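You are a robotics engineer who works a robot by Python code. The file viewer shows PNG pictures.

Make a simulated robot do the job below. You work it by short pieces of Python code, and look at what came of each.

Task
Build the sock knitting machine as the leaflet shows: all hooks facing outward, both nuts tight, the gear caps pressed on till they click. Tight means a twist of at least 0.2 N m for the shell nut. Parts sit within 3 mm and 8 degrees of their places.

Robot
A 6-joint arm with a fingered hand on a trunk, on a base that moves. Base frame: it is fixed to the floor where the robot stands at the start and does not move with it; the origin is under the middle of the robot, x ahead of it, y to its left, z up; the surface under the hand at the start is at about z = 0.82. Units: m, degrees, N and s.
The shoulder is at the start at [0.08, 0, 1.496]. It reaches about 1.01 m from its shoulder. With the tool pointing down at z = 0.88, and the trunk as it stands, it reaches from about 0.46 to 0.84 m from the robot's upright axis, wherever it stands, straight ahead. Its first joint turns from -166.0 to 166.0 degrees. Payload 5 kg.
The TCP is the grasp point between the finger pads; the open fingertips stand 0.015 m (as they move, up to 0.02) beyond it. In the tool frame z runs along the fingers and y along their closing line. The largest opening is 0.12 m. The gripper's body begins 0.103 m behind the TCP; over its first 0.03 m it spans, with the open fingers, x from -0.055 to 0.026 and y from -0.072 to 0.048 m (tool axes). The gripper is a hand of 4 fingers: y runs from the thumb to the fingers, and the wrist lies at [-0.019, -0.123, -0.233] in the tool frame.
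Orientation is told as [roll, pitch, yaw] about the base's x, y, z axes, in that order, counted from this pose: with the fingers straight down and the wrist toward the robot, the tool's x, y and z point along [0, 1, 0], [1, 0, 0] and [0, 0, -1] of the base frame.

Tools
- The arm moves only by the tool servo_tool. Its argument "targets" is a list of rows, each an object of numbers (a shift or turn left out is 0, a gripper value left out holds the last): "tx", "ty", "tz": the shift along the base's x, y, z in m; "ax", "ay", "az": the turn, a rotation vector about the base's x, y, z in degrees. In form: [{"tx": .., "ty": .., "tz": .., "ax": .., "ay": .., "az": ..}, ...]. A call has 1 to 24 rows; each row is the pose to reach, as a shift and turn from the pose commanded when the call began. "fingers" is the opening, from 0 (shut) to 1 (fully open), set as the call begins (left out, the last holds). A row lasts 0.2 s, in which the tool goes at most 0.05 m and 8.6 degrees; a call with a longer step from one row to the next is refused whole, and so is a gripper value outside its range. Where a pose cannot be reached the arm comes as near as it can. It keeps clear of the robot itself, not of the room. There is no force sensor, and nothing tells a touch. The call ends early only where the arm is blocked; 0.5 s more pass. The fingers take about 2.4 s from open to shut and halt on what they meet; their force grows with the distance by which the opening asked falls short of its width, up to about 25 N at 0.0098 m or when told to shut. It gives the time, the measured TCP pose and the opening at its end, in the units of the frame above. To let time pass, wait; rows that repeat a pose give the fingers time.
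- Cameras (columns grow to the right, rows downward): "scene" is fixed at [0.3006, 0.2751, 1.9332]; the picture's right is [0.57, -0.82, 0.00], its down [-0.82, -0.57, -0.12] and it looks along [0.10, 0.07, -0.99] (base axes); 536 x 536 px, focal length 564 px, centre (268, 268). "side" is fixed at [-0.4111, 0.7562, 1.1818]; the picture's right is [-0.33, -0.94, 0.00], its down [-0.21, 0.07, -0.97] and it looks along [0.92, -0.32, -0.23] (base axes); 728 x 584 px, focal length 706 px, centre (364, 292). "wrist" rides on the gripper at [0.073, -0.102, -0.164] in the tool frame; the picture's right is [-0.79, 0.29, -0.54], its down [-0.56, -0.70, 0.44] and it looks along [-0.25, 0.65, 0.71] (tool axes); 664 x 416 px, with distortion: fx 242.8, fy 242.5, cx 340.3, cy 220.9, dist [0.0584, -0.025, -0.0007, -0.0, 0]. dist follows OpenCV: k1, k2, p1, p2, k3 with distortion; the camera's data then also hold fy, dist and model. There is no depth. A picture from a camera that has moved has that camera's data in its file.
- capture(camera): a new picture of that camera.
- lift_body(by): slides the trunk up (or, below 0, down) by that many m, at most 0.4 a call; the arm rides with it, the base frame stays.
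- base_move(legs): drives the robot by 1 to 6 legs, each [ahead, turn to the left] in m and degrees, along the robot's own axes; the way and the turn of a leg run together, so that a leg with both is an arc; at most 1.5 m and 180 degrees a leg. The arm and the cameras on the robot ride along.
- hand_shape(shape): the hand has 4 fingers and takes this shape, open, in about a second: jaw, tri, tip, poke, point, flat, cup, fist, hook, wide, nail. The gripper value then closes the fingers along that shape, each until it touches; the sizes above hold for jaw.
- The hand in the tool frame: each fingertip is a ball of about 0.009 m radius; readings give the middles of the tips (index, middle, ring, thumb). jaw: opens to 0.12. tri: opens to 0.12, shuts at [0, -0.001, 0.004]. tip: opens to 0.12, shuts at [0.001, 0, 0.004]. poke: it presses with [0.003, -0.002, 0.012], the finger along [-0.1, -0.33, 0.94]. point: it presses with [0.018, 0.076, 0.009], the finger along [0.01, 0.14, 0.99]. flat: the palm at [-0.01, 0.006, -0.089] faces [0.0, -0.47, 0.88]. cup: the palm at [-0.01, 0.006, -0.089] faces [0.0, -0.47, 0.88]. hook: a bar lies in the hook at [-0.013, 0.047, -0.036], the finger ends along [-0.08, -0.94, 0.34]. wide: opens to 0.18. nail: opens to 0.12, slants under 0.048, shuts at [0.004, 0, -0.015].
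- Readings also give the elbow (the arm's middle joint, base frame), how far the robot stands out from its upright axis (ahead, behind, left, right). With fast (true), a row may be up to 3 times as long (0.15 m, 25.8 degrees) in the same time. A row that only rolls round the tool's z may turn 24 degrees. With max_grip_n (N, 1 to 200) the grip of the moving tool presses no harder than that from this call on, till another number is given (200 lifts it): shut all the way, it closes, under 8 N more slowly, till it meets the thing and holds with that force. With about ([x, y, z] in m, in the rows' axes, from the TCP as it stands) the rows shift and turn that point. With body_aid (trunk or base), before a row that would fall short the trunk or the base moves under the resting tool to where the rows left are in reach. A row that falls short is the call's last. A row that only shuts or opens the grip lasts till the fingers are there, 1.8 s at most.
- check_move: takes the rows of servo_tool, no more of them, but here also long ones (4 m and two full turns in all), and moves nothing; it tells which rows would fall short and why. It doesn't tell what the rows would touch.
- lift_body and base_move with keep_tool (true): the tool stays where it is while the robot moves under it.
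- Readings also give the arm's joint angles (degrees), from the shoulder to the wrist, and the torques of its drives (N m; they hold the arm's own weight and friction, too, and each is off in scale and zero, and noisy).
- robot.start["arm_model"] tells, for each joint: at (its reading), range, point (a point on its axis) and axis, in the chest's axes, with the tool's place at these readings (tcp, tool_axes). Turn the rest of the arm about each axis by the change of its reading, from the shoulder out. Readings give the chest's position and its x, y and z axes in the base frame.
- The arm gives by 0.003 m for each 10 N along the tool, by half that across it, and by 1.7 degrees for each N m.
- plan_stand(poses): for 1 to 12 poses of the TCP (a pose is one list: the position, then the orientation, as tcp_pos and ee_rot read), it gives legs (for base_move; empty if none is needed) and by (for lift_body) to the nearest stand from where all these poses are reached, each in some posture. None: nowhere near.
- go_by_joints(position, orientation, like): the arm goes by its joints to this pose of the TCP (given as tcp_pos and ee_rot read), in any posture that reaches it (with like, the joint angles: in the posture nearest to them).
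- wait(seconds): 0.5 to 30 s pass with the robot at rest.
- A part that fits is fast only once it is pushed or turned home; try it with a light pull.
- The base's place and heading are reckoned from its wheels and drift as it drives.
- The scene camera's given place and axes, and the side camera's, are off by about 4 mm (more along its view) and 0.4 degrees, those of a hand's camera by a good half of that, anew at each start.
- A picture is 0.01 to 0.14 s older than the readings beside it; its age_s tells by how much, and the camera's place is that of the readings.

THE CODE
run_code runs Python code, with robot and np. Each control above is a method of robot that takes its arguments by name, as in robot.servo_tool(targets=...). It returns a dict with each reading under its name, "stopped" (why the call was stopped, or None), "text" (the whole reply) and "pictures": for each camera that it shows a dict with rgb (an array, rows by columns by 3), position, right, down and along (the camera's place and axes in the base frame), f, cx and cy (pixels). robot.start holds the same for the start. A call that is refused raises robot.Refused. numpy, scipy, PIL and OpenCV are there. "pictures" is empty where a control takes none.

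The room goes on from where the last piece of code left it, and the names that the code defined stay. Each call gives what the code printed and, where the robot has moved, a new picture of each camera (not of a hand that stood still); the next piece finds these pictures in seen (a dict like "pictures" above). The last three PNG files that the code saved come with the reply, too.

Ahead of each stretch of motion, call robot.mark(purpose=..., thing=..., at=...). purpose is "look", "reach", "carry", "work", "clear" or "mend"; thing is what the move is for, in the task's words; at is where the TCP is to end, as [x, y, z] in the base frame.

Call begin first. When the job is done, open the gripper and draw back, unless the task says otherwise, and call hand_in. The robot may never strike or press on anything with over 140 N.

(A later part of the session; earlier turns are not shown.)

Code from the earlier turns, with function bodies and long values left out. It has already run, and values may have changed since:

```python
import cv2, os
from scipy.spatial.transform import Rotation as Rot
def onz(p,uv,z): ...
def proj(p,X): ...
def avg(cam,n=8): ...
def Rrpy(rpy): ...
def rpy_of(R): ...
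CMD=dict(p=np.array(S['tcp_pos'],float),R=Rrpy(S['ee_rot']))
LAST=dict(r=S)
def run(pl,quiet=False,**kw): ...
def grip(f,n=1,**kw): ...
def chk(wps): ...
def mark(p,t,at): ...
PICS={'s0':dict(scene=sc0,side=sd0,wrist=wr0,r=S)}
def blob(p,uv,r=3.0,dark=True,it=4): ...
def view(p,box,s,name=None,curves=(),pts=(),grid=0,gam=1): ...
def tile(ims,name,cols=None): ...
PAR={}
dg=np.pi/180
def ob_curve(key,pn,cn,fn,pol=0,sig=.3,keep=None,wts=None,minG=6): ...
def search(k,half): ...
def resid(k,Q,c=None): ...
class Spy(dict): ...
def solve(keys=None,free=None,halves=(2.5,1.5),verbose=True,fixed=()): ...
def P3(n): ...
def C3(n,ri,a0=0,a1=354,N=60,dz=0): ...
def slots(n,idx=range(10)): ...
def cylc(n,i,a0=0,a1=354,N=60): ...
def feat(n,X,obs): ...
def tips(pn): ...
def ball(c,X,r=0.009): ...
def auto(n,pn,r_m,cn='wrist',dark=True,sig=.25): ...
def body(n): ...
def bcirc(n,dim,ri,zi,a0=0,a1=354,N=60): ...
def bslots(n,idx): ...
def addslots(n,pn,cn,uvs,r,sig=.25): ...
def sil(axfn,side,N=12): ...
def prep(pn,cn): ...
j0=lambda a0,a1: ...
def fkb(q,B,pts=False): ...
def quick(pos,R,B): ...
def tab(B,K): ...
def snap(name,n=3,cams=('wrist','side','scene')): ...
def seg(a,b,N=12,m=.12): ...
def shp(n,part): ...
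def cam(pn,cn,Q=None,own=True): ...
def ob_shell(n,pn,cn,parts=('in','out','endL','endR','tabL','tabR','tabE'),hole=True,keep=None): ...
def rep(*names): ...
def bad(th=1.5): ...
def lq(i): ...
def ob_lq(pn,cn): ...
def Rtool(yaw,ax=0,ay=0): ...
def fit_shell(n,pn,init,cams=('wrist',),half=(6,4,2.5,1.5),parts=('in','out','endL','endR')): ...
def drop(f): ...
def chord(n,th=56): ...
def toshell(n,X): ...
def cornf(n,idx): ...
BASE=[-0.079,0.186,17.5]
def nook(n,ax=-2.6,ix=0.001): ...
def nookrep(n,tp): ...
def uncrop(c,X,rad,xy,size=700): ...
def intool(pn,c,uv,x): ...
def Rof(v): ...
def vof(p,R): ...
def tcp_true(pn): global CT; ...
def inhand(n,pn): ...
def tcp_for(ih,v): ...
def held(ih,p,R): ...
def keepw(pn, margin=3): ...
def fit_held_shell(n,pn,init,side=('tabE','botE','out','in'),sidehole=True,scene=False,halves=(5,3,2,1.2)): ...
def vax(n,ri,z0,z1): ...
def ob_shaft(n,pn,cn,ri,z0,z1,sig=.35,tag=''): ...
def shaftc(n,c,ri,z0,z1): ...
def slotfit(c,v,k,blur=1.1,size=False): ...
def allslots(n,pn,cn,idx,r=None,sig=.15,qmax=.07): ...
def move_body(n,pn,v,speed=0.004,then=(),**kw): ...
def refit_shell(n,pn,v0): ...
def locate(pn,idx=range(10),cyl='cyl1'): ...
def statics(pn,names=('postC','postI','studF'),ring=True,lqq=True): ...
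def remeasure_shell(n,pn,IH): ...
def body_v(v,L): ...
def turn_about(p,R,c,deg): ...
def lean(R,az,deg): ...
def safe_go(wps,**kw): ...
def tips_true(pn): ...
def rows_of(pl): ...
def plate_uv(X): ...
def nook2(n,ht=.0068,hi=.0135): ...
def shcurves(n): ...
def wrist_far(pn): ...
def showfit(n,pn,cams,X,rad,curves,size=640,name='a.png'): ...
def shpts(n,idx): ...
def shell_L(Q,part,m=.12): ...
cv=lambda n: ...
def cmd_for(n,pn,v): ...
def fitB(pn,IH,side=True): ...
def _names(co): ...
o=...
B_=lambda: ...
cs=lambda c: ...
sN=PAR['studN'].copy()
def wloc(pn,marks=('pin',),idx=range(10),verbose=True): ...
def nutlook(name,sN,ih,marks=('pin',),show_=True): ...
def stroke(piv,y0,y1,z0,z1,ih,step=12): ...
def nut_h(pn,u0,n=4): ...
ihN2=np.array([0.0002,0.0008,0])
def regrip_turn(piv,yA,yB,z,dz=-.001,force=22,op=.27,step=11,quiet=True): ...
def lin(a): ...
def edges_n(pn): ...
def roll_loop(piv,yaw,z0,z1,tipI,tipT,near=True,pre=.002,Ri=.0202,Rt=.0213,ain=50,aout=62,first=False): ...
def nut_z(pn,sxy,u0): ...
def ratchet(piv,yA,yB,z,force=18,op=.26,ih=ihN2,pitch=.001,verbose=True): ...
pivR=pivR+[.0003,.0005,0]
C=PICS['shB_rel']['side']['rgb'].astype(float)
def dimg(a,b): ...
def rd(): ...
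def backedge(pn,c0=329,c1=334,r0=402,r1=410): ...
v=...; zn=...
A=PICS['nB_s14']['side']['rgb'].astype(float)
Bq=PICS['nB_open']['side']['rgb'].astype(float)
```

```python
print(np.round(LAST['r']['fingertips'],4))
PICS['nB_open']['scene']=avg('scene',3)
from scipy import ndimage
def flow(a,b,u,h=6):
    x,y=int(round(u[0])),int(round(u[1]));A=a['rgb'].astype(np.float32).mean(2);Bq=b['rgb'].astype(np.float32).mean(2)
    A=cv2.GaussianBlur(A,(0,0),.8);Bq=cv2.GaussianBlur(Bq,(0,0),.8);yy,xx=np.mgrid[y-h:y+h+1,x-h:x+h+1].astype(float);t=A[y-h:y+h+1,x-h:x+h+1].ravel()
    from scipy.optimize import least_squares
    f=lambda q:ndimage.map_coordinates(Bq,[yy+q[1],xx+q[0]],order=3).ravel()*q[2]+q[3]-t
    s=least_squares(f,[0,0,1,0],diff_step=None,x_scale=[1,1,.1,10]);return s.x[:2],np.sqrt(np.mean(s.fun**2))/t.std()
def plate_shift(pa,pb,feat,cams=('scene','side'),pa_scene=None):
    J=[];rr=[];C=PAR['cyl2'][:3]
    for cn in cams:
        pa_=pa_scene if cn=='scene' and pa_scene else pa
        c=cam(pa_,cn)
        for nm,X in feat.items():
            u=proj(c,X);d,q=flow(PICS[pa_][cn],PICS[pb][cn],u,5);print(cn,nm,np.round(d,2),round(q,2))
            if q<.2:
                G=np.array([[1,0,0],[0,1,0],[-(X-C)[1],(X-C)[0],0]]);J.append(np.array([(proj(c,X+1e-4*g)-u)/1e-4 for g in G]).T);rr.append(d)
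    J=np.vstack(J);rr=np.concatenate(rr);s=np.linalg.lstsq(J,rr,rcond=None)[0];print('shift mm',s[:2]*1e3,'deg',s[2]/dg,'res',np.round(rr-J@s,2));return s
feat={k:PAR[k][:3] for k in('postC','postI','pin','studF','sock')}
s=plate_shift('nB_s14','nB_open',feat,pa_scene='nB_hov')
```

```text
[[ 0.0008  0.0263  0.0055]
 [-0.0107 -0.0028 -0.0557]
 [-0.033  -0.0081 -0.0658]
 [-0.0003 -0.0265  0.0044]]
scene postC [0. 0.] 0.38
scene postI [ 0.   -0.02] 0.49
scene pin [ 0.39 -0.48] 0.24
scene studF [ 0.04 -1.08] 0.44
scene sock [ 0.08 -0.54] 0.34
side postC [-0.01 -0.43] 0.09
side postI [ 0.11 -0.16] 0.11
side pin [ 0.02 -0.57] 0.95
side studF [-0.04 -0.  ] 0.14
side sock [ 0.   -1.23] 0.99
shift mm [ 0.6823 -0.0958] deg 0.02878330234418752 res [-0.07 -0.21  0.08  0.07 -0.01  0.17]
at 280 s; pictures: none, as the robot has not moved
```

```python
AMd=robot.start['arm_model']
def jac(r):
    q=np.array(r['joint angles'],float);P=np.array(AMd['point'],float);A=np.array(AMd['axis'],float);t=np.array(AMd['tcp'],float)
    for i in range(7):
        if i==2: continue
        Rm=Rot.from_rotvec(A[i]/np.linalg.norm(A[i])*(q[i]-AMd['at'][i])*dg).as_matrix()
        for j in range(i+1,7): P[j]=P[i]+Rm@(P[j]-P[i]);A[j]=Rm@A[j]
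        t=P[i]+Rm@(t-P[i])
    C=np.array(r['chest axes'],float);C=C if abs(np.arctan2(C[0,1],C[0,0])/dg-BASE[2])<3 else C.T
    P=P@C+r['chest position'];A=A@C;t=t@C+r['chest position'];I=[0,1,3,4,5,6]
    return np.array([np.r_[np.cross(A[i],t-P[i]),A[i]] for i in I]),t
def wrench(r,r0,about=(0,0,0)):
    """force and torque that the hand puts on the world (base axes), relative to reading r0 at the same pose"""
    J,t=jac(r);I=[0,1,3,4,5,6];d=(np.array(r['joint torques'])-np.array(r0['joint torques']))[I]
    w=np.linalg.solve(J,d);w[3:]-=np.cross(about,w[:3]);return w
r_open=LAST['r'];J,t=jac(r_open);print(t,r_open['tcp_pos'],np.round(np.linalg.inv(J)[5],2))
for k in(14,15,16,17,18,19):
    rr=PICS['nB_s%d'%k]['r'];w=wrench(rr,r_open);Rt=Rrpy(rr['ee_rot']);print(k,'F tool',np.round(w[:3]@Rt,1),'T',np.round(w[3:],2),np.round(np.array(rr['fingertips'])[[0,3]]*1e3,1).tolist())
pn='nB_open';prep(pn,'wrist');c=cam(pn,'wrist');p,R=tcp_true(pn);u=blob(c,np.array([345.,272.]),5);Xn=onz(c,u,p[2]+.0015);print(u,(Xn-p)@R*1e3)
tq=[robot.capture(camera='side') for _ in range(2)];print([x.get('joint torques') for x in tq])
```

```text
[0.274  0.5537 0.8768] [0.2744, 0.5536, 0.8774] [ 0.26  0.22 -0.22  0.64 -0.47 -1.23]
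14 F tool [2.8 2.9 0.8] T [-0.34  0.06 -0.18] [[2.7, 18.1, 4.8], [-0.5, -19.9, 2.9]]
15 F tool [4.8 1.  1.2] T [0.02 0.49 0.16] [[7.0, 16.8, 4.6], [0.6, -19.7, 3.7]]
16 F tool [1.7 2.7 0.5] T [-0.56  0.7   0.27] [[2.3, 18.0, 5.2], [4.1, -18.7, 3.1]]
17 F tool [-0.2  1.3 -3.8] T [-0.63  0.53  0.2 ] [[2.2, 16.6, 4.5], [-2.5, -20.0, 3.1]]
18 F tool [-9.  11.7 -1.1] T [-0.55  0.6   0.23] [[11.7, -3.5, -1.5], [6.9, -11.3, 0.9]]
19 F tool [-27.3   7.9   1.5] T [-0.86 -0.15 -0.21] [[5.7, -3.1, 1.4], [0.1, -16.3, 4.5]]
[343.1866 273.2283] [-3.2231  0.5053 -1.5226]
[None, None]
at 280 s; pictures: none, as the robot has not moved
```

```python
def wrench(r,r0,about=(0,0,0)):
    J,t=jac(r);I=[0,1,3,4,5,6];d=(np.array(r['joint torques'])-np.array(r0['joint torques']))[I]
    G=np.eye(6);G[3:,:3]=np.array([np.cross(about,e) for e in np.eye(3)]).T;A=J@G
    sg=np.array([.45,.8,.5,.2,.2,.04]);H=A.T@(A/sg[:,None]**2)+np.diag(1/np.array([30,30,30,.05,.05,2])**2)
    return np.linalg.solve(H,A.T@(d/sg**2)),np.sqrt(np.diag(np.linalg.inv(H)))
for k in(14,15,16,17): 
    w,sd=wrench(PICS['nB_s%d'%k]['r'],r_open);print(k,np.round(w,2),np.round(sd[5],2))
CEN=np.array([.0007,.0013,0])
def nut_in_tool(name,ztop,n=1,u0=(340,270.5)):
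    snap(name,n,('wrist',));prep(name,'wrist');c=cam(name,'wrist');p,R=tcp_true(name);p=p.copy()
    a=PICS[name]['wrist']['rgb'].astype(float);g=cv2.GaussianBlur(a[...,0],(0,0),1.6);ring=cv2.GaussianBlur(a[...,0],(0,0),4)-g
    x0,y0=int(u0[0]),int(u0[1]);w=ring[y0-6:y0+7,x0-6:x0+7];j,i=np.unravel_index(w.argmax(),w.shape)
    u=blob(c,np.array([x0-6+i+.5,y0-6+j+.5]),5);return (onz(c,u,p[2]+(ztop-CMD['p'][2]))-p)@R,u
PV={75:CMD['p']+CMD['R']@(np.array([-.0032,.0005,0])-CEN+ihN2)}
print(PV[75],pivR)
zn=0.8785
mark('work','near nut',[*PV[75][:2],zn])
run(stroke(PV[75],75,163,CMD['p'][2],zn,ihN2,17),quiet=True,fingers=.26);rd()
o,u=nut_in_tool('nB_c163',.879);print(o*1e3,u)
view(cam('nB_c163','wrist'),(300,230,380,310),9,'a.png',gam=.6,grid=10,pts=[u]);
```

```text
14 [-2.25  2.59 -0.95 -0.   -0.   -0.18] 0.06
15 [-6.09  1.95 -0.79  0.    0.01 -0.12] 0.06
16 [-3.62  1.03 -0.37 -0.    0.01 -0.08] 0.06
17 [-1.5  -0.86  3.77 -0.01  0.   -0.05] 0.06
[0.2782 0.5526 0.878 ] [0.2746 0.5544 0.    ]
Traceback (most recent call last):
  File "code104", line 18, in <module>
    run(stroke(PV[75],75,163,CMD['p'][2],zn,ihN2,17),quiet=True,fingers=.26);rd()
    ~~~^^^^^^^^^^^^^^^^^^^^^^^^^^^^^^^^^^^^^^^^^^^^^^^^^^^^^^^^^^^^^^^^^^^^^
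  File "code7", line 48, in run
    r=robot.servo_tool(targets=rows_of(c),**kw); LAST['r']=r
Refused: row 1 steps farther than a row can; nothing moved
at 280 s; pictures: scene, wrist, side
```

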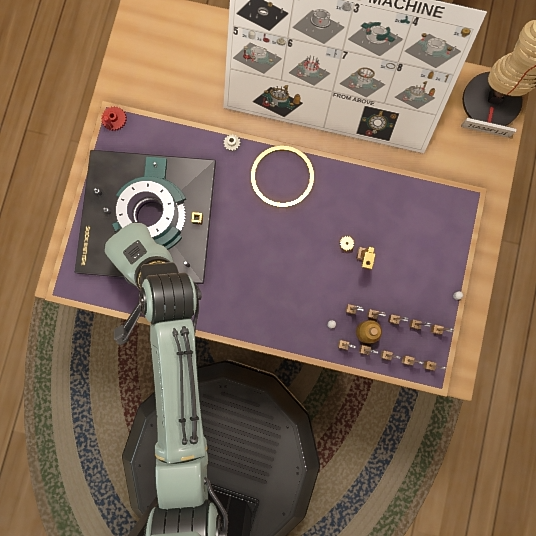

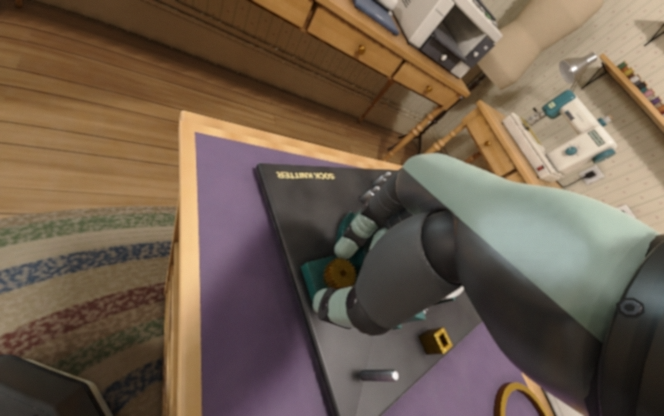

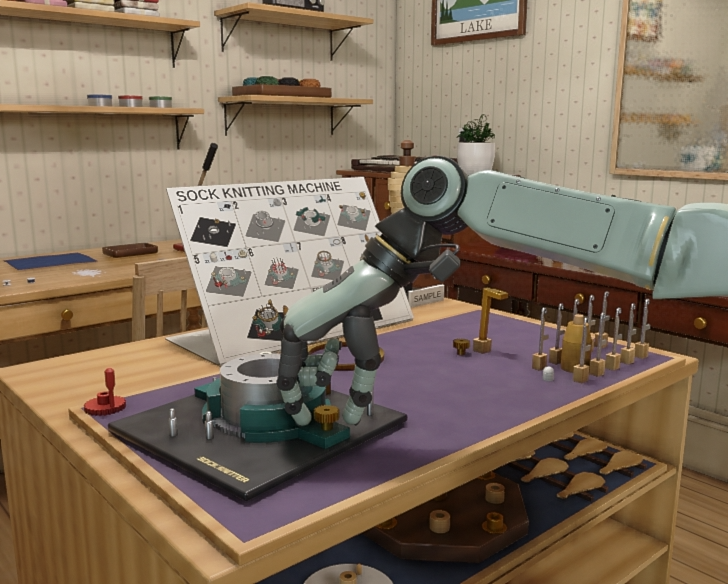

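```python
first=stroke(PV[75],75,82,zn,zn,ihN2)[-1:]
run(first+stroke(PV[75],82,163,zn,zn,ihN2,17),quiet=True,fingers=.26);rd()
o,u=nut_in_tool('nB_c163',.879);print(o*1e3,u)
view(cam('nB_c163','wrist'),(300,230,380,310),9,'a.png',gam=.6,grid=10,pts=[u]);
```

```text
tips [[0.7, 25.2, 5.7], [0.0, -25.8, 3.7]] err tool [-0.6  0.6  1.6] yaw lag 0.1 tq [-0.01, 19.24, 0.62, 8.81, 1.09, -0.63, 0.15]
[ 0.2833  3.2537 -0.4838] [340.1728 268.7256]
at 283 s; pictures: scene, wrist, side, a.png
```

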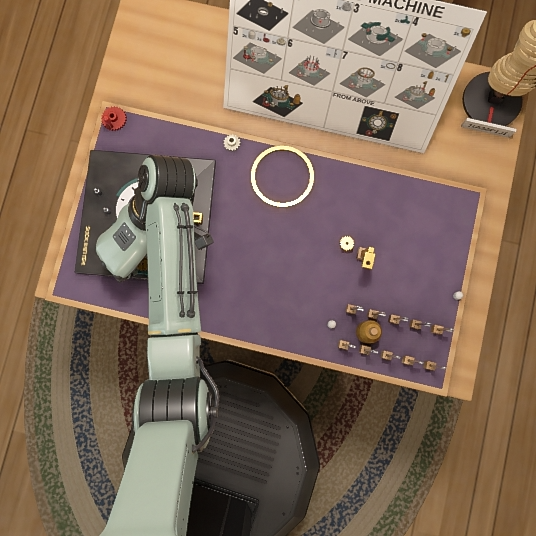

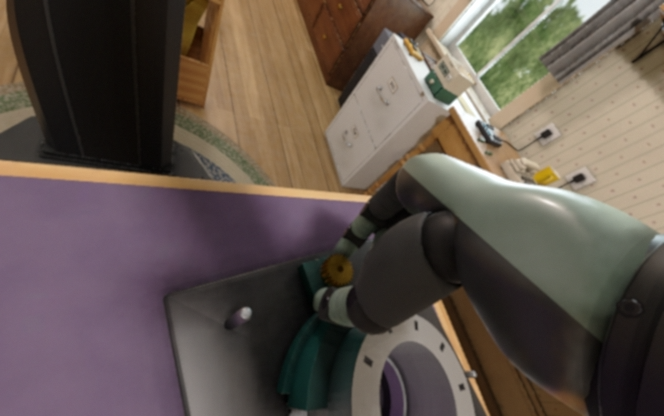

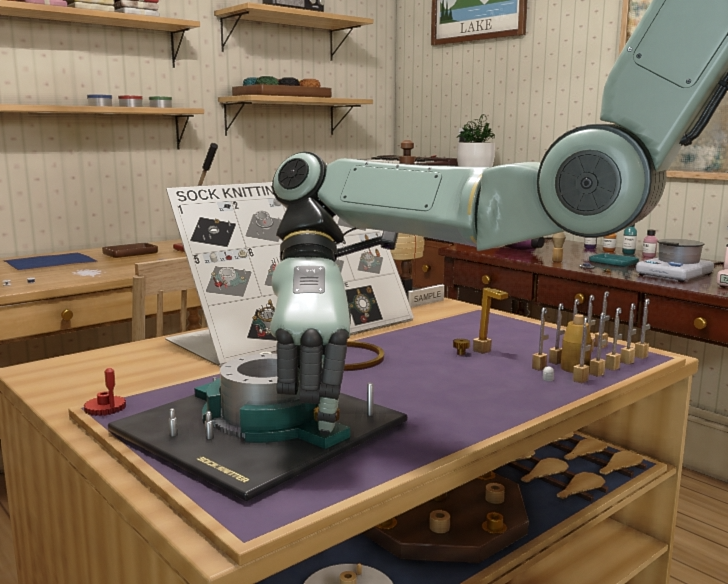

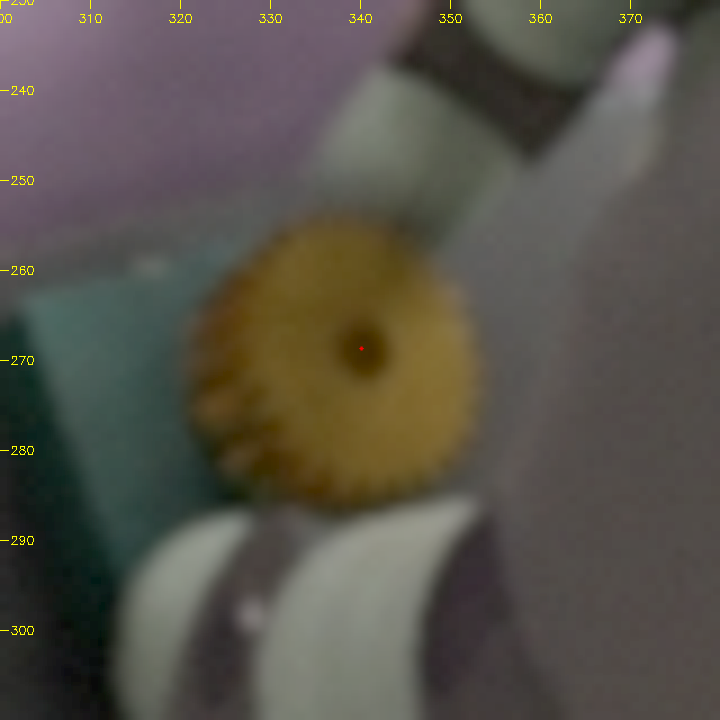

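```python
piv2=PV[75]+[-.0006,.0002,0]
def turn_once(name,piv,yA,yB,z,force,sxy,v,ih=ihN2,op=.26,side=True):
    y0=rpy_of(CMD['R'])[2]
    if abs(y0-yA)>1: run(stroke(piv,y0,yA,CMD['p'][2],z,ih,17),quiet=True)
    p,R=stroke(piv,yA,yA,z,z,ih)[-1]
    run([(p,R)],quiet=True,fingers=0,max_grip_n=force) if np.linalg.norm(p-CMD['p'])<1e-6 else run([(p,R)]*2,quiet=True,fingers=0,max_grip_n=force)
    a=np.array(LAST['r']['fingertips'])[[0,3]]*1e3
    r1=run(stroke(piv,yA,yB,z,z-.0002,ih,15),quiet=True);b=np.array(r1['fingertips'])[[0,3]]*1e3
    PICS[name]={'r':r1,'wrist':avg('wrist',1)}
    if side: PICS[name]['side']=avg('side',2)
    r0=grip(op,quiet=True);PICS[name]['r0']=r0;w,sd=wrench(r1,r0)
    print(name,'t %.0f'%r0['time_s'],'Tz %.2f'%w[5],'F',np.round(w[:3]@CMD['R'],1),'lag %.1f'%(r1['ee_rot'][2]-r0['ee_rot'][2]),'tips',np.round(a,1).tolist(),np.round(b,1).tolist(),end=' ')
    if side: u,zz=nut_z(name,sxy,v) ;print(u,round(zz,5),backedge(name))
    else: print()
    return w,b
for k in range(20,24):
    w,b=turn_once('nB_s%d'%k,piv2,163,76,zn,16,sN,(326.8,410.2));zn-=.0002
    if w[5]<-.2 or b[0,1]<13 or np.hypot(*w[:2])>10: break
tile([view(PICS['nB_s%d'%j]['side'],(308,398,346,438),12,gam=.6,grid=5) for j in range(20,k+1)],'a.png')
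```

```text
nB_s20 t 288 Tz -0.12 F [14.8 -1.7 -2.8] lag -0.5 tips [[0.9, 20.1, 5.3], [1.3, -19.3, 3.5]] [[2.4, 16.3, 4.3], [-7.0, -14.5, 1.5]] [326.71 409.9 ] 0.87945 405.81
at 289 s; pictures: scene, wrist, side, a.png
```

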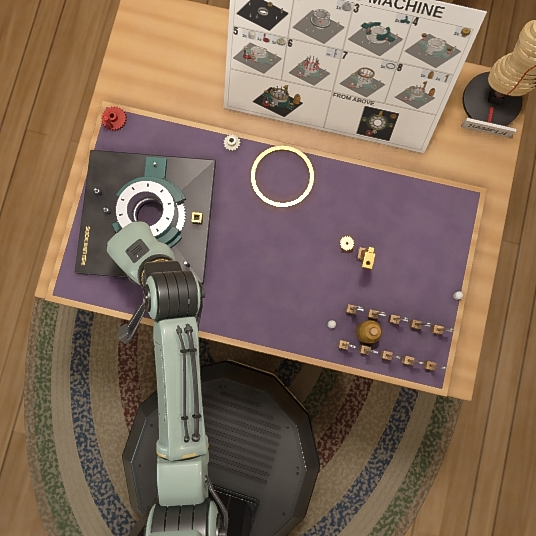

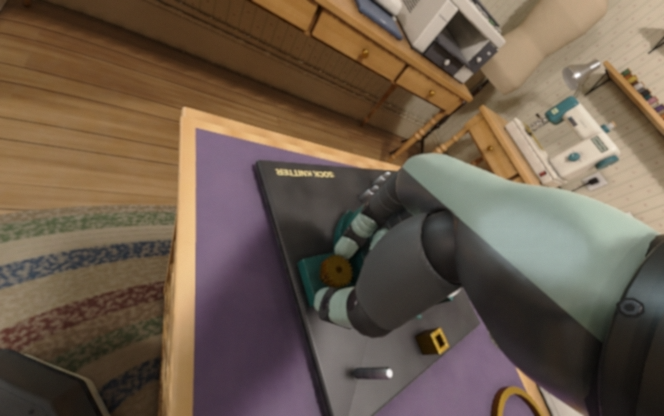

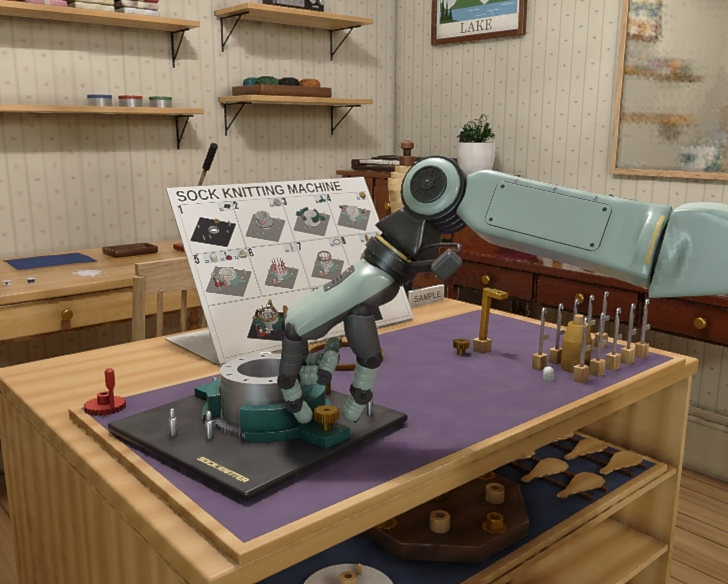

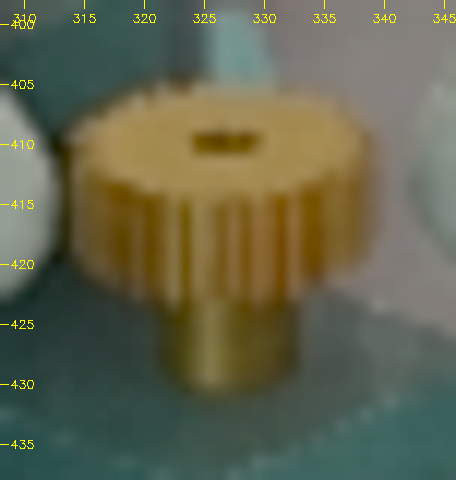

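```python
def fk(r):
    q=np.array(r['joint angles'],float);P=np.array(AMd['point'],float);A=np.array(AMd['axis'],float);Rs=[];Rt=np.eye(3)
    for i in range(7):
        if i!=2:
            Rm=Rot.from_rotvec(A[i]/np.linalg.norm(A[i])*(q[i]-AMd['at'][i])*dg).as_matrix();Rt=Rm@Rt
            for j in range(i+1,7): P[j]=P[i]+Rm@(P[j]-P[i]);A[j]=Rm@A[j]
        Rs.append(Rt)
    return P,A,Rs
def greg(r,j):
    P,A,Rs=fk(r);z=np.array([0,0,1.]);f=[]
    for i in(1,3,4,5,6):
        if i>=j: f+=[A[j]@np.cross(Rs[i][:,k],z) for k in range(3)]
    return np.r_[f,1]
free=['s0','cyl_hover','cyl_pre','cyl_done','cyl_done2','shA_hov0','shA_hov','shA_pre','shA_pre2','shA_pre3','shA_free','shA_pre4','shA_done','shB_pre','shB_pre2','shB_rel','nB_hov','nB_pre','nB_grip','nB_over','nB_on','nB_r1','nB_open','nB_c163']
FR=[PICS[k]['r'] for k in free]+[PICS['nB_s20']['r0']]
GM={}
def fitgrav():
    for j in(0,1,3,4,5,6):
        Xr=np.array([greg(r,j) if j else [1] for r in FR],float);y=np.array([r['joint torques'][j] for r in FR])
        lam=np.eye(Xr.shape[1])*1e-3;GM[j]=np.linalg.solve(Xr.T@Xr+lam,Xr.T@y);res=y-Xr@GM[j]
        print(j,'rank',np.linalg.matrix_rank(Xr,1e-3),'rms',res.std().round(3),np.round(res,2)[-10:])
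fitgrav()
def grav(r): return {'joint torques':[float((greg(r,j) if j else np.array([1.]))@GM[j]) if j!=2 else 0 for j in range(7)]}
for k in('nB_on2','nB_s1','nB_s2','nB_pull','nB_s3','nB_s4','nB_s5','nB_s6','nB_s7','nB_s14','nB_s15','nB_s16','nB_s17','nB_s18','nB_s19','nB_s20','nB_open'):
    rr=PICS[k]['r'];w,sd=wrench(rr,grav(rr));print(k,'F',np.round(w[:3]@Rrpy(rr['ee_rot']),1),'Tz %.2f'%w[5],'w',rr['grip_width'],np.round(np.array(rr['fingertips'])[[0,3]]*1e3,1).tolist())
tile([view(PICS[k]['side'],(310,402,344,426),19,gam=.7,grid=2) for k in('nB_s17','nB_open','nB_s20')],'a.png')
```

```text
0 rank 1 rms 0.342 [-0.11 -0.67 -0.06  0.15 -0.24  0.45 -0.48 -0.22  0.45 -0.13]
1 rank 11 rms 0.707 [ 0.29  0.07  0.04  0.34 -0.55 -0.45  0.51 -0.46  0.41  0.12]
3 rank 9 rms 0.323 [ 0.   -0.08 -0.26  0.14  0.35  0.22 -0.36  0.32 -0.12 -0.34]
4 rank 7 rms 0.093 [ 0.02 -0.02 -0.03  0.12 -0.04  0.01 -0.06  0.08  0.01  0.07]
5 rank 5 rms 0.079 [ 0.08 -0.11  0.06  0.03  0.02  0.03 -0.1  -0.03  0.04  0.04]
6 rank 3 rms 0.046 [-0.05  0.02 -0.03 -0.04  0.01 -0.01  0.03 -0.01 -0.01  0.01]
nB_on2 F [2.2 0.9 2.2] Tz 0.03 w 0.0206 [[2.1, 20.0, 4.9], [1.1, -20.7, 4.7]]
nB_s1 F [ 2.  -1.8  0.4] Tz -0.02 w 0.0211 [[1.3, 19.4, 3.6], [-1.4, -17.7, 3.1]]
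nB_s2 F [0.  0.2 3.3] Tz -0.03 w 0.0206 [[0.6, 18.5, 5.2], [-0.3, -19.3, 2.7]]
nB_pull F [ 1.4 -3.7 -3.9] Tz -0.07 w 0.0206 [[0.8, 19.2, 5.4], [-0.3, -19.3, 2.7]]
nB_s3 F [ 0.7 -2.   0.8] Tz 0.02 w 0.0191 [[2.2, 17.7, 5.1], [-1.5, -19.9, 3.9]]
nB_s4 F [ 0.4 -0.5 -0. ] Tz -0.05 w 0.0207 [[2.6, 19.7, 4.8], [-0.3, -19.3, 3.3]]
nB_s5 F [ 3.6  0.8 -1.4] Tz -0.07 w 0.0199 [[2.3, 18.5, 4.3], [1.2, -19.8, 3.6]]
nB_s6 F [ 2.7 -1.7 -1. ] Tz -0.16 w 0.0203 [[1.8, 16.4, 5.3], [-0.6, -19.9, 3.2]]
nB_s7 F [ 1.4 -1.2 -1. ] Tz 0.06 w 0.0192 [[2.4, 17.9, 4.9], [-1.2, -19.8, 3.0]]
nB_s14 F [3.3 1.5 0.3] Tz -0.15 w 0.019 [[2.7, 18.1, 4.8], [-0.5, -19.9, 2.9]]
nB_s15 F [ 6.9 -0.3 -0.1] Tz -0.08 w 0.0183 [[7.0, 16.8, 4.6], [0.6, -19.7, 3.7]]
nB_s16 F [ 4.2 -0.4 -0.4] Tz -0.04 w 0.0171 [[2.3, 18.0, 5.2], [4.1, -18.7, 3.1]]
nB_s17 F [ 1.7 -1.6 -4.4] Tz -0.02 w 0.0189 [[2.2, 16.6, 4.5], [-2.5, -20.0, 3.1]]
nB_s18 F [-6.9  9.  -1.8] Tz -0.03 w 0.0158 [[11.7, -3.5, -1.5], [6.9, -11.3, 0.9]]
nB_s19 F [-27.9   5.8   1.8] Tz -0.02 w 0.0015 [[5.7, -3.1, 1.4], [0.1, -16.3, 4.5]]
nB_s20 F [14.9 -1.  -2. ] Tz -0.13 w 0.0177 [[2.4, 16.3, 4.3], [-7.0, -14.5, 1.5]]
nB_open F [ 0.4 -0.4 -0.7] Tz 0.03 w 0.0316 [[0.8, 26.3, 5.5], [-0.3, -26.5, 4.4]]
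at 289 s; pictures: a.png
```

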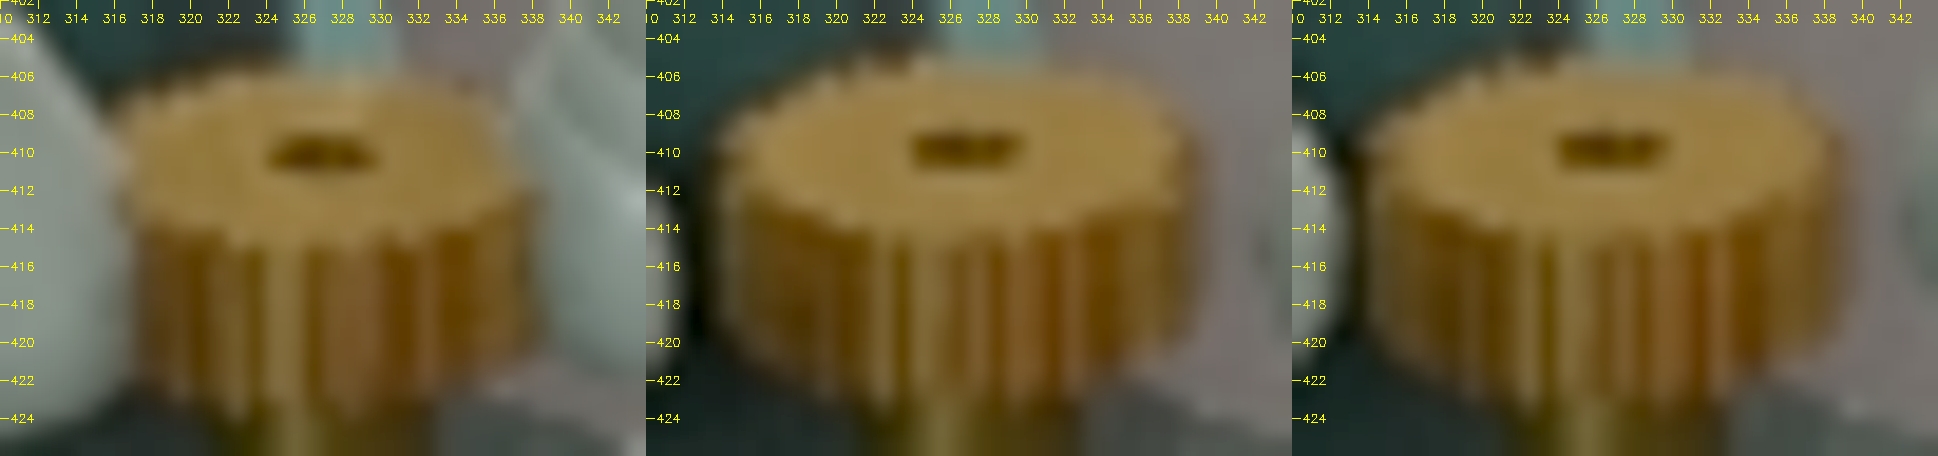

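```python
def wr(tag=''):
    rr=LAST['r'];w,sd=wrench(rr,grav(rr));F=w[:3]@CMD['R'];print(tag,'t %.1f'%rr['time_s'],'yaw %.0f'%rr['ee_rot'][2],'F',np.round(F,1),'Tz %.2f'%w[5],'w',rr['grip_width'],np.round(np.array(rr['fingertips'])[[0,3]]*1e3,1).tolist(),'err',np.round((np.array(rr['tcp_pos'])-CMD['p'])@CMD['R']*1e3,1));return F,w[5]
mark('work','near nut',[*piv2[:2],zn])
zn=.8782;ih3=ihN2-[.001,0,0]
run(stroke(piv2,76,163,CMD['p'][2],zn,ih3,17),quiet=True);FR.append(LAST['r']);wr('open')
grip(.08,max_grip_n=17,quiet=True);wr('shut')
y=163;W=[]
for y2 in(140,120,100,80):
    run(stroke(piv2,y,y2,zn,zn,ih3,8.3),quiet=True);y=y2;F,T=wr();W.append(avg('wrist',1))
    if np.hypot(*F[:2])>14: break
    ih3=ih3-[np.clip(F[0]*.0002,-.0015,.0015),0,0]
PICS['nB_t1']={'r':LAST['r'],'side':avg('side',3)}
tile([view(w_,(305,235,375,305),7,gam=.6,grid=10) for w_ in W]+[view(PICS[k]['side'],(310,402,344,426),14,gam=.7,grid=2) for k in('nB_s20','nB_t1')],'a.png',4)
```

```text
open t 290.4 yaw 163 F [ 0.7 -0.3 -0.8] Tz -0.03 w 0.0353 [[0.6, 26.6, 3.9], [-0.4, -26.4, 2.7]] err [-0.   0.   1.3]
shut t 291.7 yaw 163 F [-0.6 -0.9 -2.1] Tz -0.01 w 0.0253 [[1.1, 20.3, 3.5], [0.1, -18.1, 2.2]] err [0.4 0.1 1.7]
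 t 292.8 yaw 140 F [ 0.1 -1.4 -2.1] Tz -0.13 w 0.0247 [[2.3, 19.5, 4.4], [-3.7, -19.3, 1.4]] err [0.1 1.2 0. ]
 t 293.9 yaw 120 F [ 3.1 -0.3 -1.6] Tz -0.08 w 0.0259 [[1.1, 20.1, 4.8], [0.6, -19.2, 1.0]] err [-0.9  0.2  0.9]
 t 294.9 yaw 100 F [-4.6  0.4  0.2] Tz -0.10 w 0.0259 [[1.0, 18.0, 4.4], [1.7, -18.0, 2.6]] err [2.4 0.3 1.9]
 t 296.0 yaw 80 F [-5.1  0.7  1.6] Tz -0.08 w 0.0242 [[2.1, 19.8, 4.5], [3.0, -19.2, 3.7]] err [1.2 0.5 0.2]
at 296 s; pictures: scene, wrist, side, a.png
```

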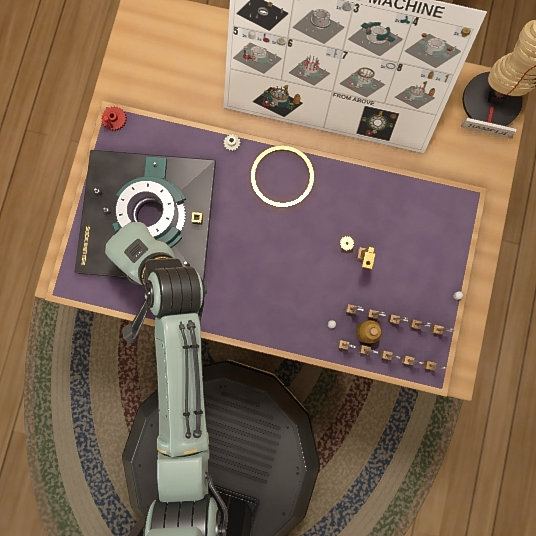

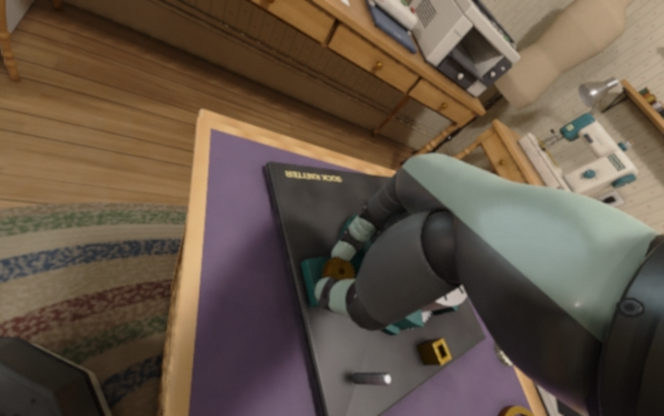

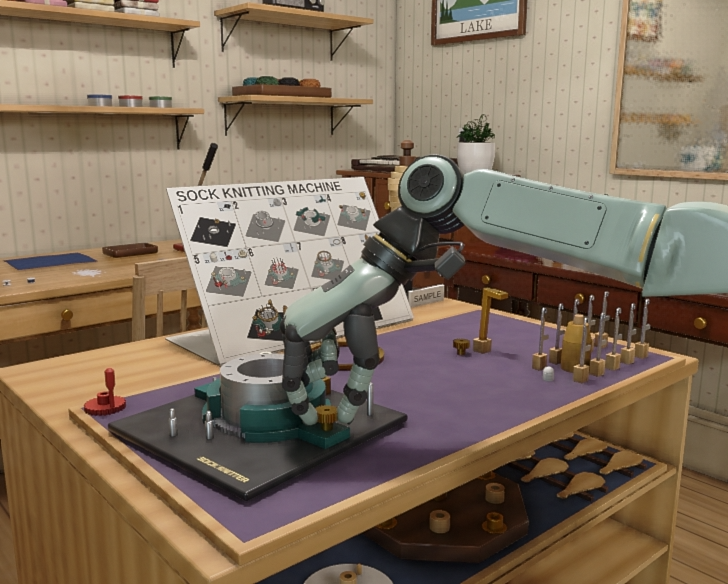

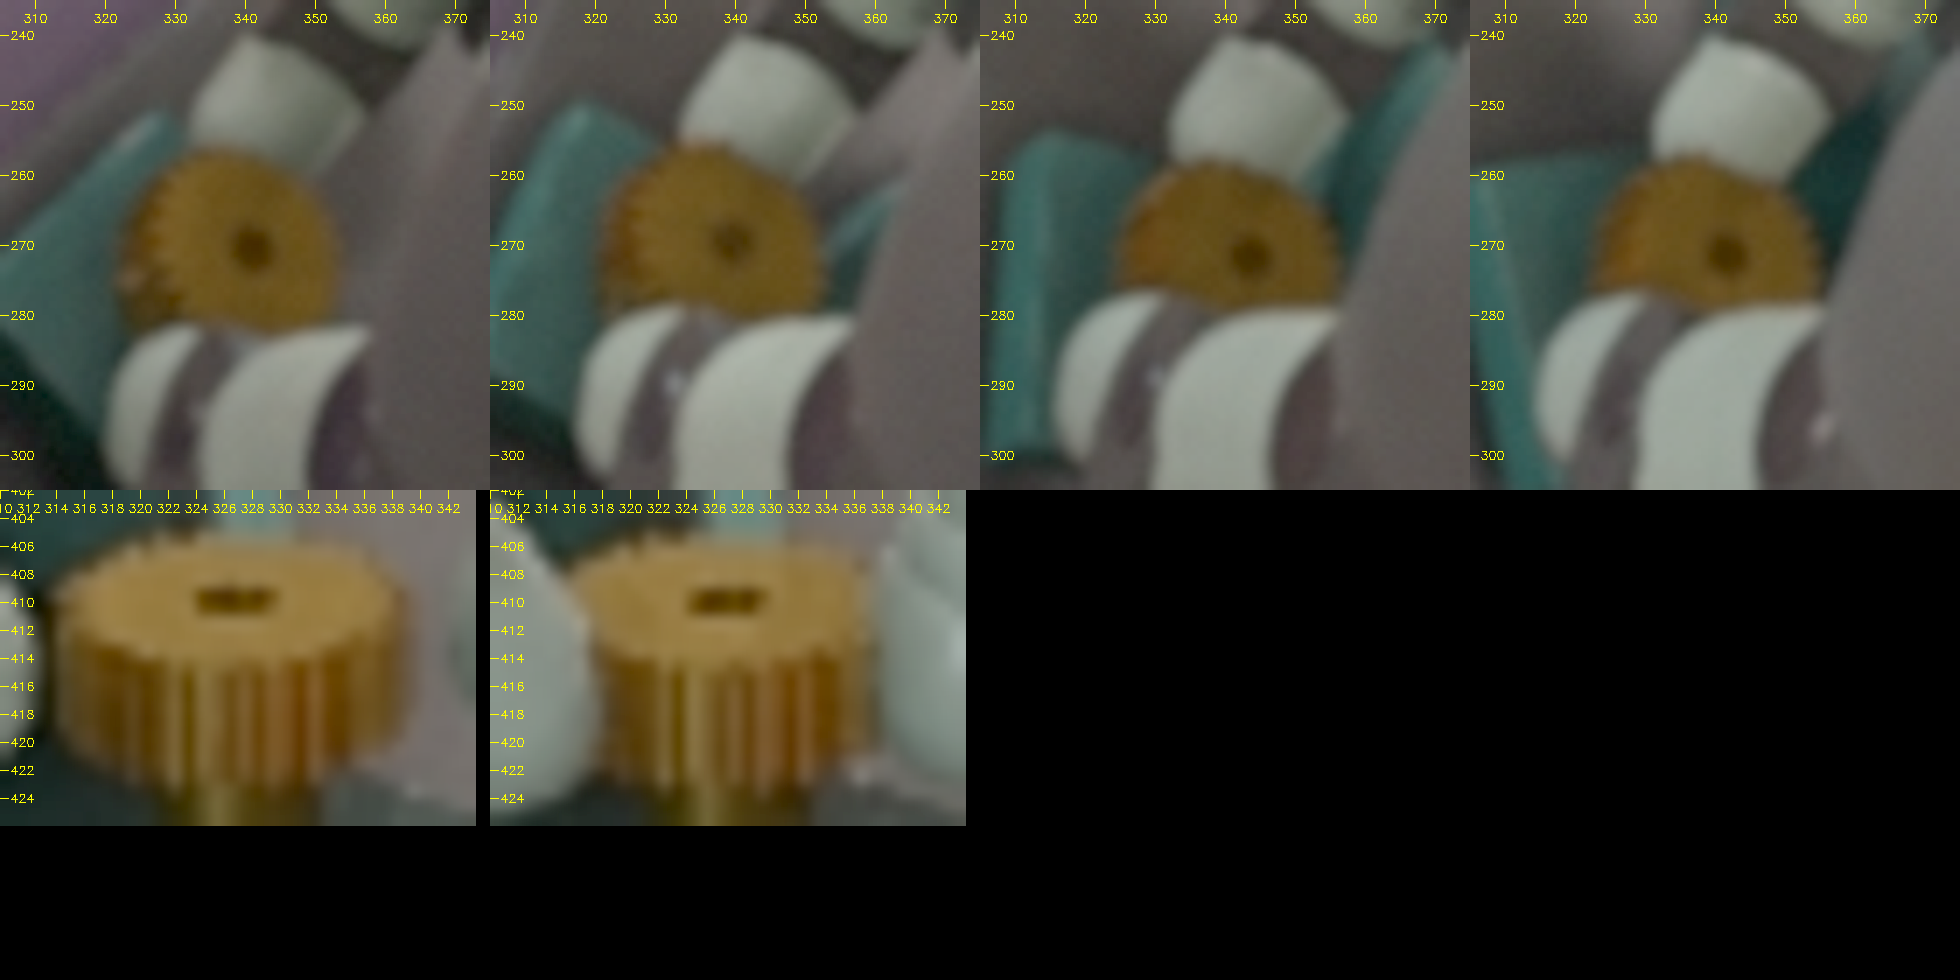

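```python
grip(.26,quiet=True);wr('open');FR.append(LAST['r'])
ih3=ihN2.copy()
run(stroke(piv2,80,88,zn,zn,ih3)[-1:]+stroke(piv2,88,135,zn,zn,ih3,17),quiet=True);wr('open');FR.append(LAST['r'])
o,u=nut_in_tool('nB_c135',.879);print(o*1e3,u)
grip(.06,max_grip_n=200,quiet=True);wr('shut');W=[avg('wrist',1)]
run(stroke(piv2,135,105,zn,zn,ih3,10),quiet=True);wr();W.append(avg('wrist',1))
for _ in range(3):
    LAST['r']=robot.wait(seconds=.5);wr('wait')
W.append(avg('wrist',1))
PICS['nB_t2']={'r':LAST['r'],'side':avg('side',3)}
tile([view(w_,(305,235,375,305),8,gam=.6,grid=10) for w_ in W]+[view(PICS[k]['side'],(310,402,344,426),16,gam=.7,grid=2) for k in('nB_t1','nB_t2')],'a.png',3)
```

```text
open t 297.0 yaw 80 F [0.2 0.2 0.5] Tz 0.00 w 0.0289 [[2.1, 23.4, 3.5], [3.0, -22.8, 2.8]] err [-0.4  0.8  1.5]
open t 298.3 yaw 135 F [ 0.1  0.3 -0.6] Tz -0.01 w 0.0315 [[0.5, 24.5, 4.1], [0.9, -23.8, 3.1]] err [-0.1 -0.2  0.8]
[ 0.6432  3.2624 -0.7812] [340.0314 268.3919]
shut t 299.6 yaw 134 F [ 0.9 -1.1 -2.5] Tz 0.08 w 0.0233 [[1.0, 20.0, 4.3], [1.3, -18.8, 3.5]] err [-1.4  0.9  0.1]
 t 300.7 yaw 105 F [ 4.3 -1.3 -3.7] Tz -0.06 w 0.0213 [[1.1, 18.2, 4.3], [-1.9, -18.1, 1.6]] err [-3.5  0.7  0.7]
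wait t 301.2 yaw 104 F [ 5.2 -2.1 -4.5] Tz -0.12 w 0.0213 [[1.1, 18.2, 4.3], [-1.7, -18.4, 1.5]] err [-3.7  0.7  0.6]
wait t 301.7 yaw 104 F [ 6.4 -1.7 -4.4] Tz -0.02 w 0.0212 [[1.9, 18.0, 3.8], [-1.7, -18.4, 1.5]] err [-4.2  0.2  1.9]
wait t 302.2 yaw 104 F [ 7.2 -0.4 -2.7] Tz -0.11 w 0.0212 [[1.9, 18.0, 3.8], [-1.7, -18.4, 1.5]] err [-4.2  0.2  2. ]
at 302 s; pictures: scene, wrist, side, a.png
```

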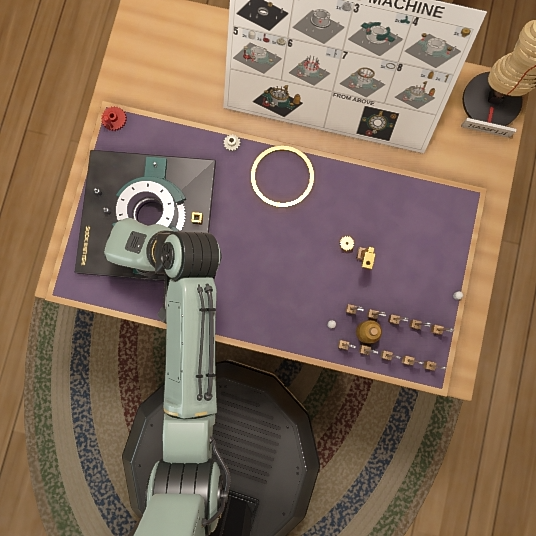

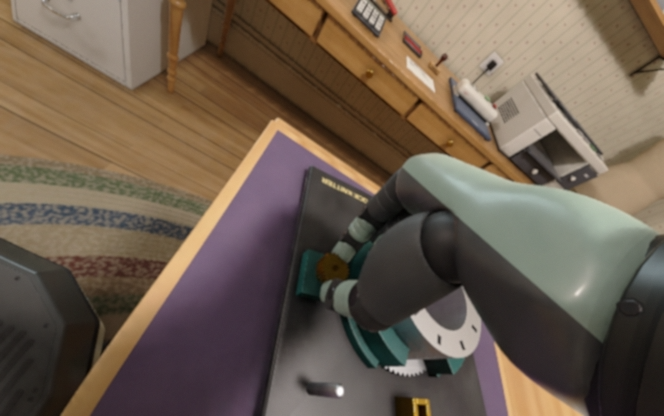

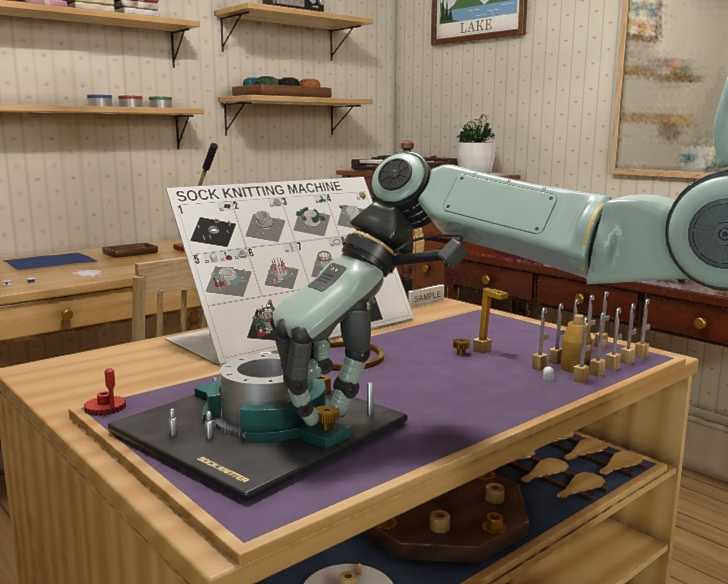

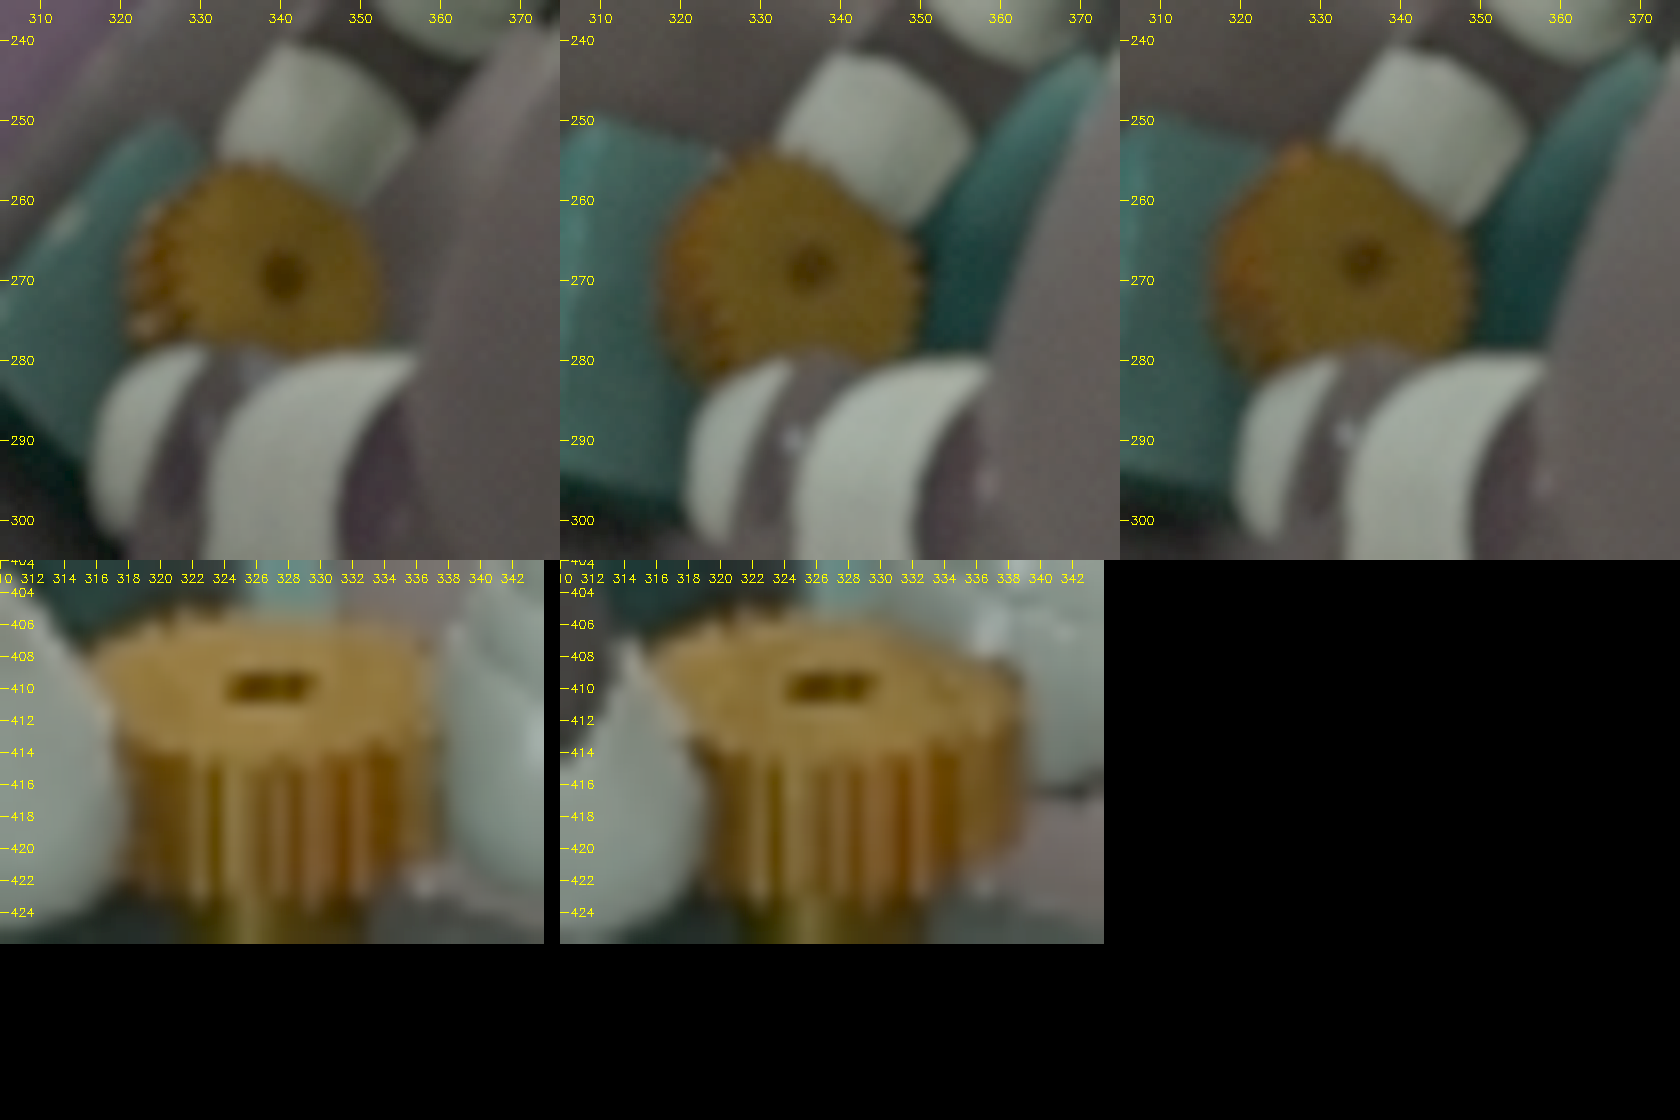

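```python
grip(.24,quiet=True);wr('open');FR.append(LAST['r'])
o,u=nut_in_tool('nB_c105',.879);print(o*1e3,u)
Rc=CMD['R'].copy();pc=CMD['p']+Rc@np.r_[(o-CEN)[:2]*.7,0]+[0,0,.003]
run([(pc,Rc)],quiet=True);wr('open');FR.append(LAST['r'])
grip(.0,max_grip_n=15,quiet=True);wr('shut');S=[avg('side',1)]
run([(pc-[0,0,.0035],Rc),(pc-[0,0,.007],Rc)],quiet=True);wr('down');S.append(avg('side',1))
for _ in range(2):
    LAST['r']=robot.wait(seconds=.5);wr('wait')
S.append(avg('side',1))
grip(.24,quiet=True);wr('open');FR.append(LAST['r'])
tile([view(s_,(295,390,355,440),10,gam=.7,grid=5) for s_ in S],'a.png')
for k in('cyl_lift','cyl_over','shA_lift5','shA_over','shB_over2','shB_low'):
    rr=PICS[k]['r'];J,t=jac(rr) if k[:3]!='cyl' else (None,None)
    print(k,np.round(np.array(rr['joint torques'])-grav(rr)['joint torques'],2),rr['tcp_pos'])
```

```text
open t 303.5 yaw 105 F [ 0.1 -0.2 -0.9] Tz 0.05 w 0.0332 [[2.0, 22.8, 3.9], [-0.6, -21.6, 1.5]] err [ 0.3 -0.3  1.2]
[ 0.0507  1.9885 -0.7984] [340.1558 270.0046]
open t 304.1 yaw 105 F [ 0.1 -0.5 -1.6] Tz -0.07 w 0.0288 [[1.1, 24.1, 4.2], [0.0, -25.5, 4.3]] err [ 0.3 -0.4  1.7]
shut t 305.8 yaw 105 F [ 0.7  2.6 -4. ] Tz 0.09 w 0.021 [[1.6, 18.5, 5.0], [1.4, -20.3, 4.1]] err [-0.2 -0.1  1.5]
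down t 306.5 yaw 105 F [-0.7  1.9  5.7] Tz 0.03 w 0.0211 [[1.6, 18.5, 5.0], [1.4, -20.3, 4.1]] err [-0.4  0.  -4.3]
wait t 307.1 yaw 105 F [-0.4  1.5  4.8] Tz 0.06 w 0.0211 [[1.6, 18.5, 5.0], [1.4, -20.3, 4.1]] err [-0.6  0.1 -4.3]
wait t 307.6 yaw 105 F [-0.7  1.7  5. ] Tz 0.01 w 0.0211 [[1.6, 18.5, 5.0], [1.4, -20.3, 4.1]] err [-0.6  0.1 -4.3]
open t 309.8 yaw 105 F [-0.2 -0.  -0.3] Tz -0.00 w 0.0282 [[0.9, 24.3, 5.2], [0.8, -23.6, 3.8]] err [-0.3  0.6  1.8]
cyl_lift [ 0.05  4.77  0.92  3.4  -1.01  0.74  0.21] [0.5529, 0.1213, 0.9002]
cyl_over [ 0.25  6.28  1.    4.27 -0.72  0.84  0.16] [0.3735, 0.6036, 0.9151]
shA_lift5 [ 0.05  1.98  1.05  1.06 -0.3   0.07  0.08] [0.6862, 0.2764, 0.8591]
shA_over [ 0.51  1.72  1.12  1.46 -0.19  0.08  0.11] [0.3267, 0.5569, 0.8915]
shB_over2 [0.47 0.64 0.93 0.78 0.18 0.01 0.15] [0.3985, 0.6496, 0.9263]
shB_low [ 0.06  2.56  1.    0.92  0.25 -0.04  0.05] [0.3972, 0.6488, 0.8869]
at 310 s; pictures: scene, wrist, side, a.png
```

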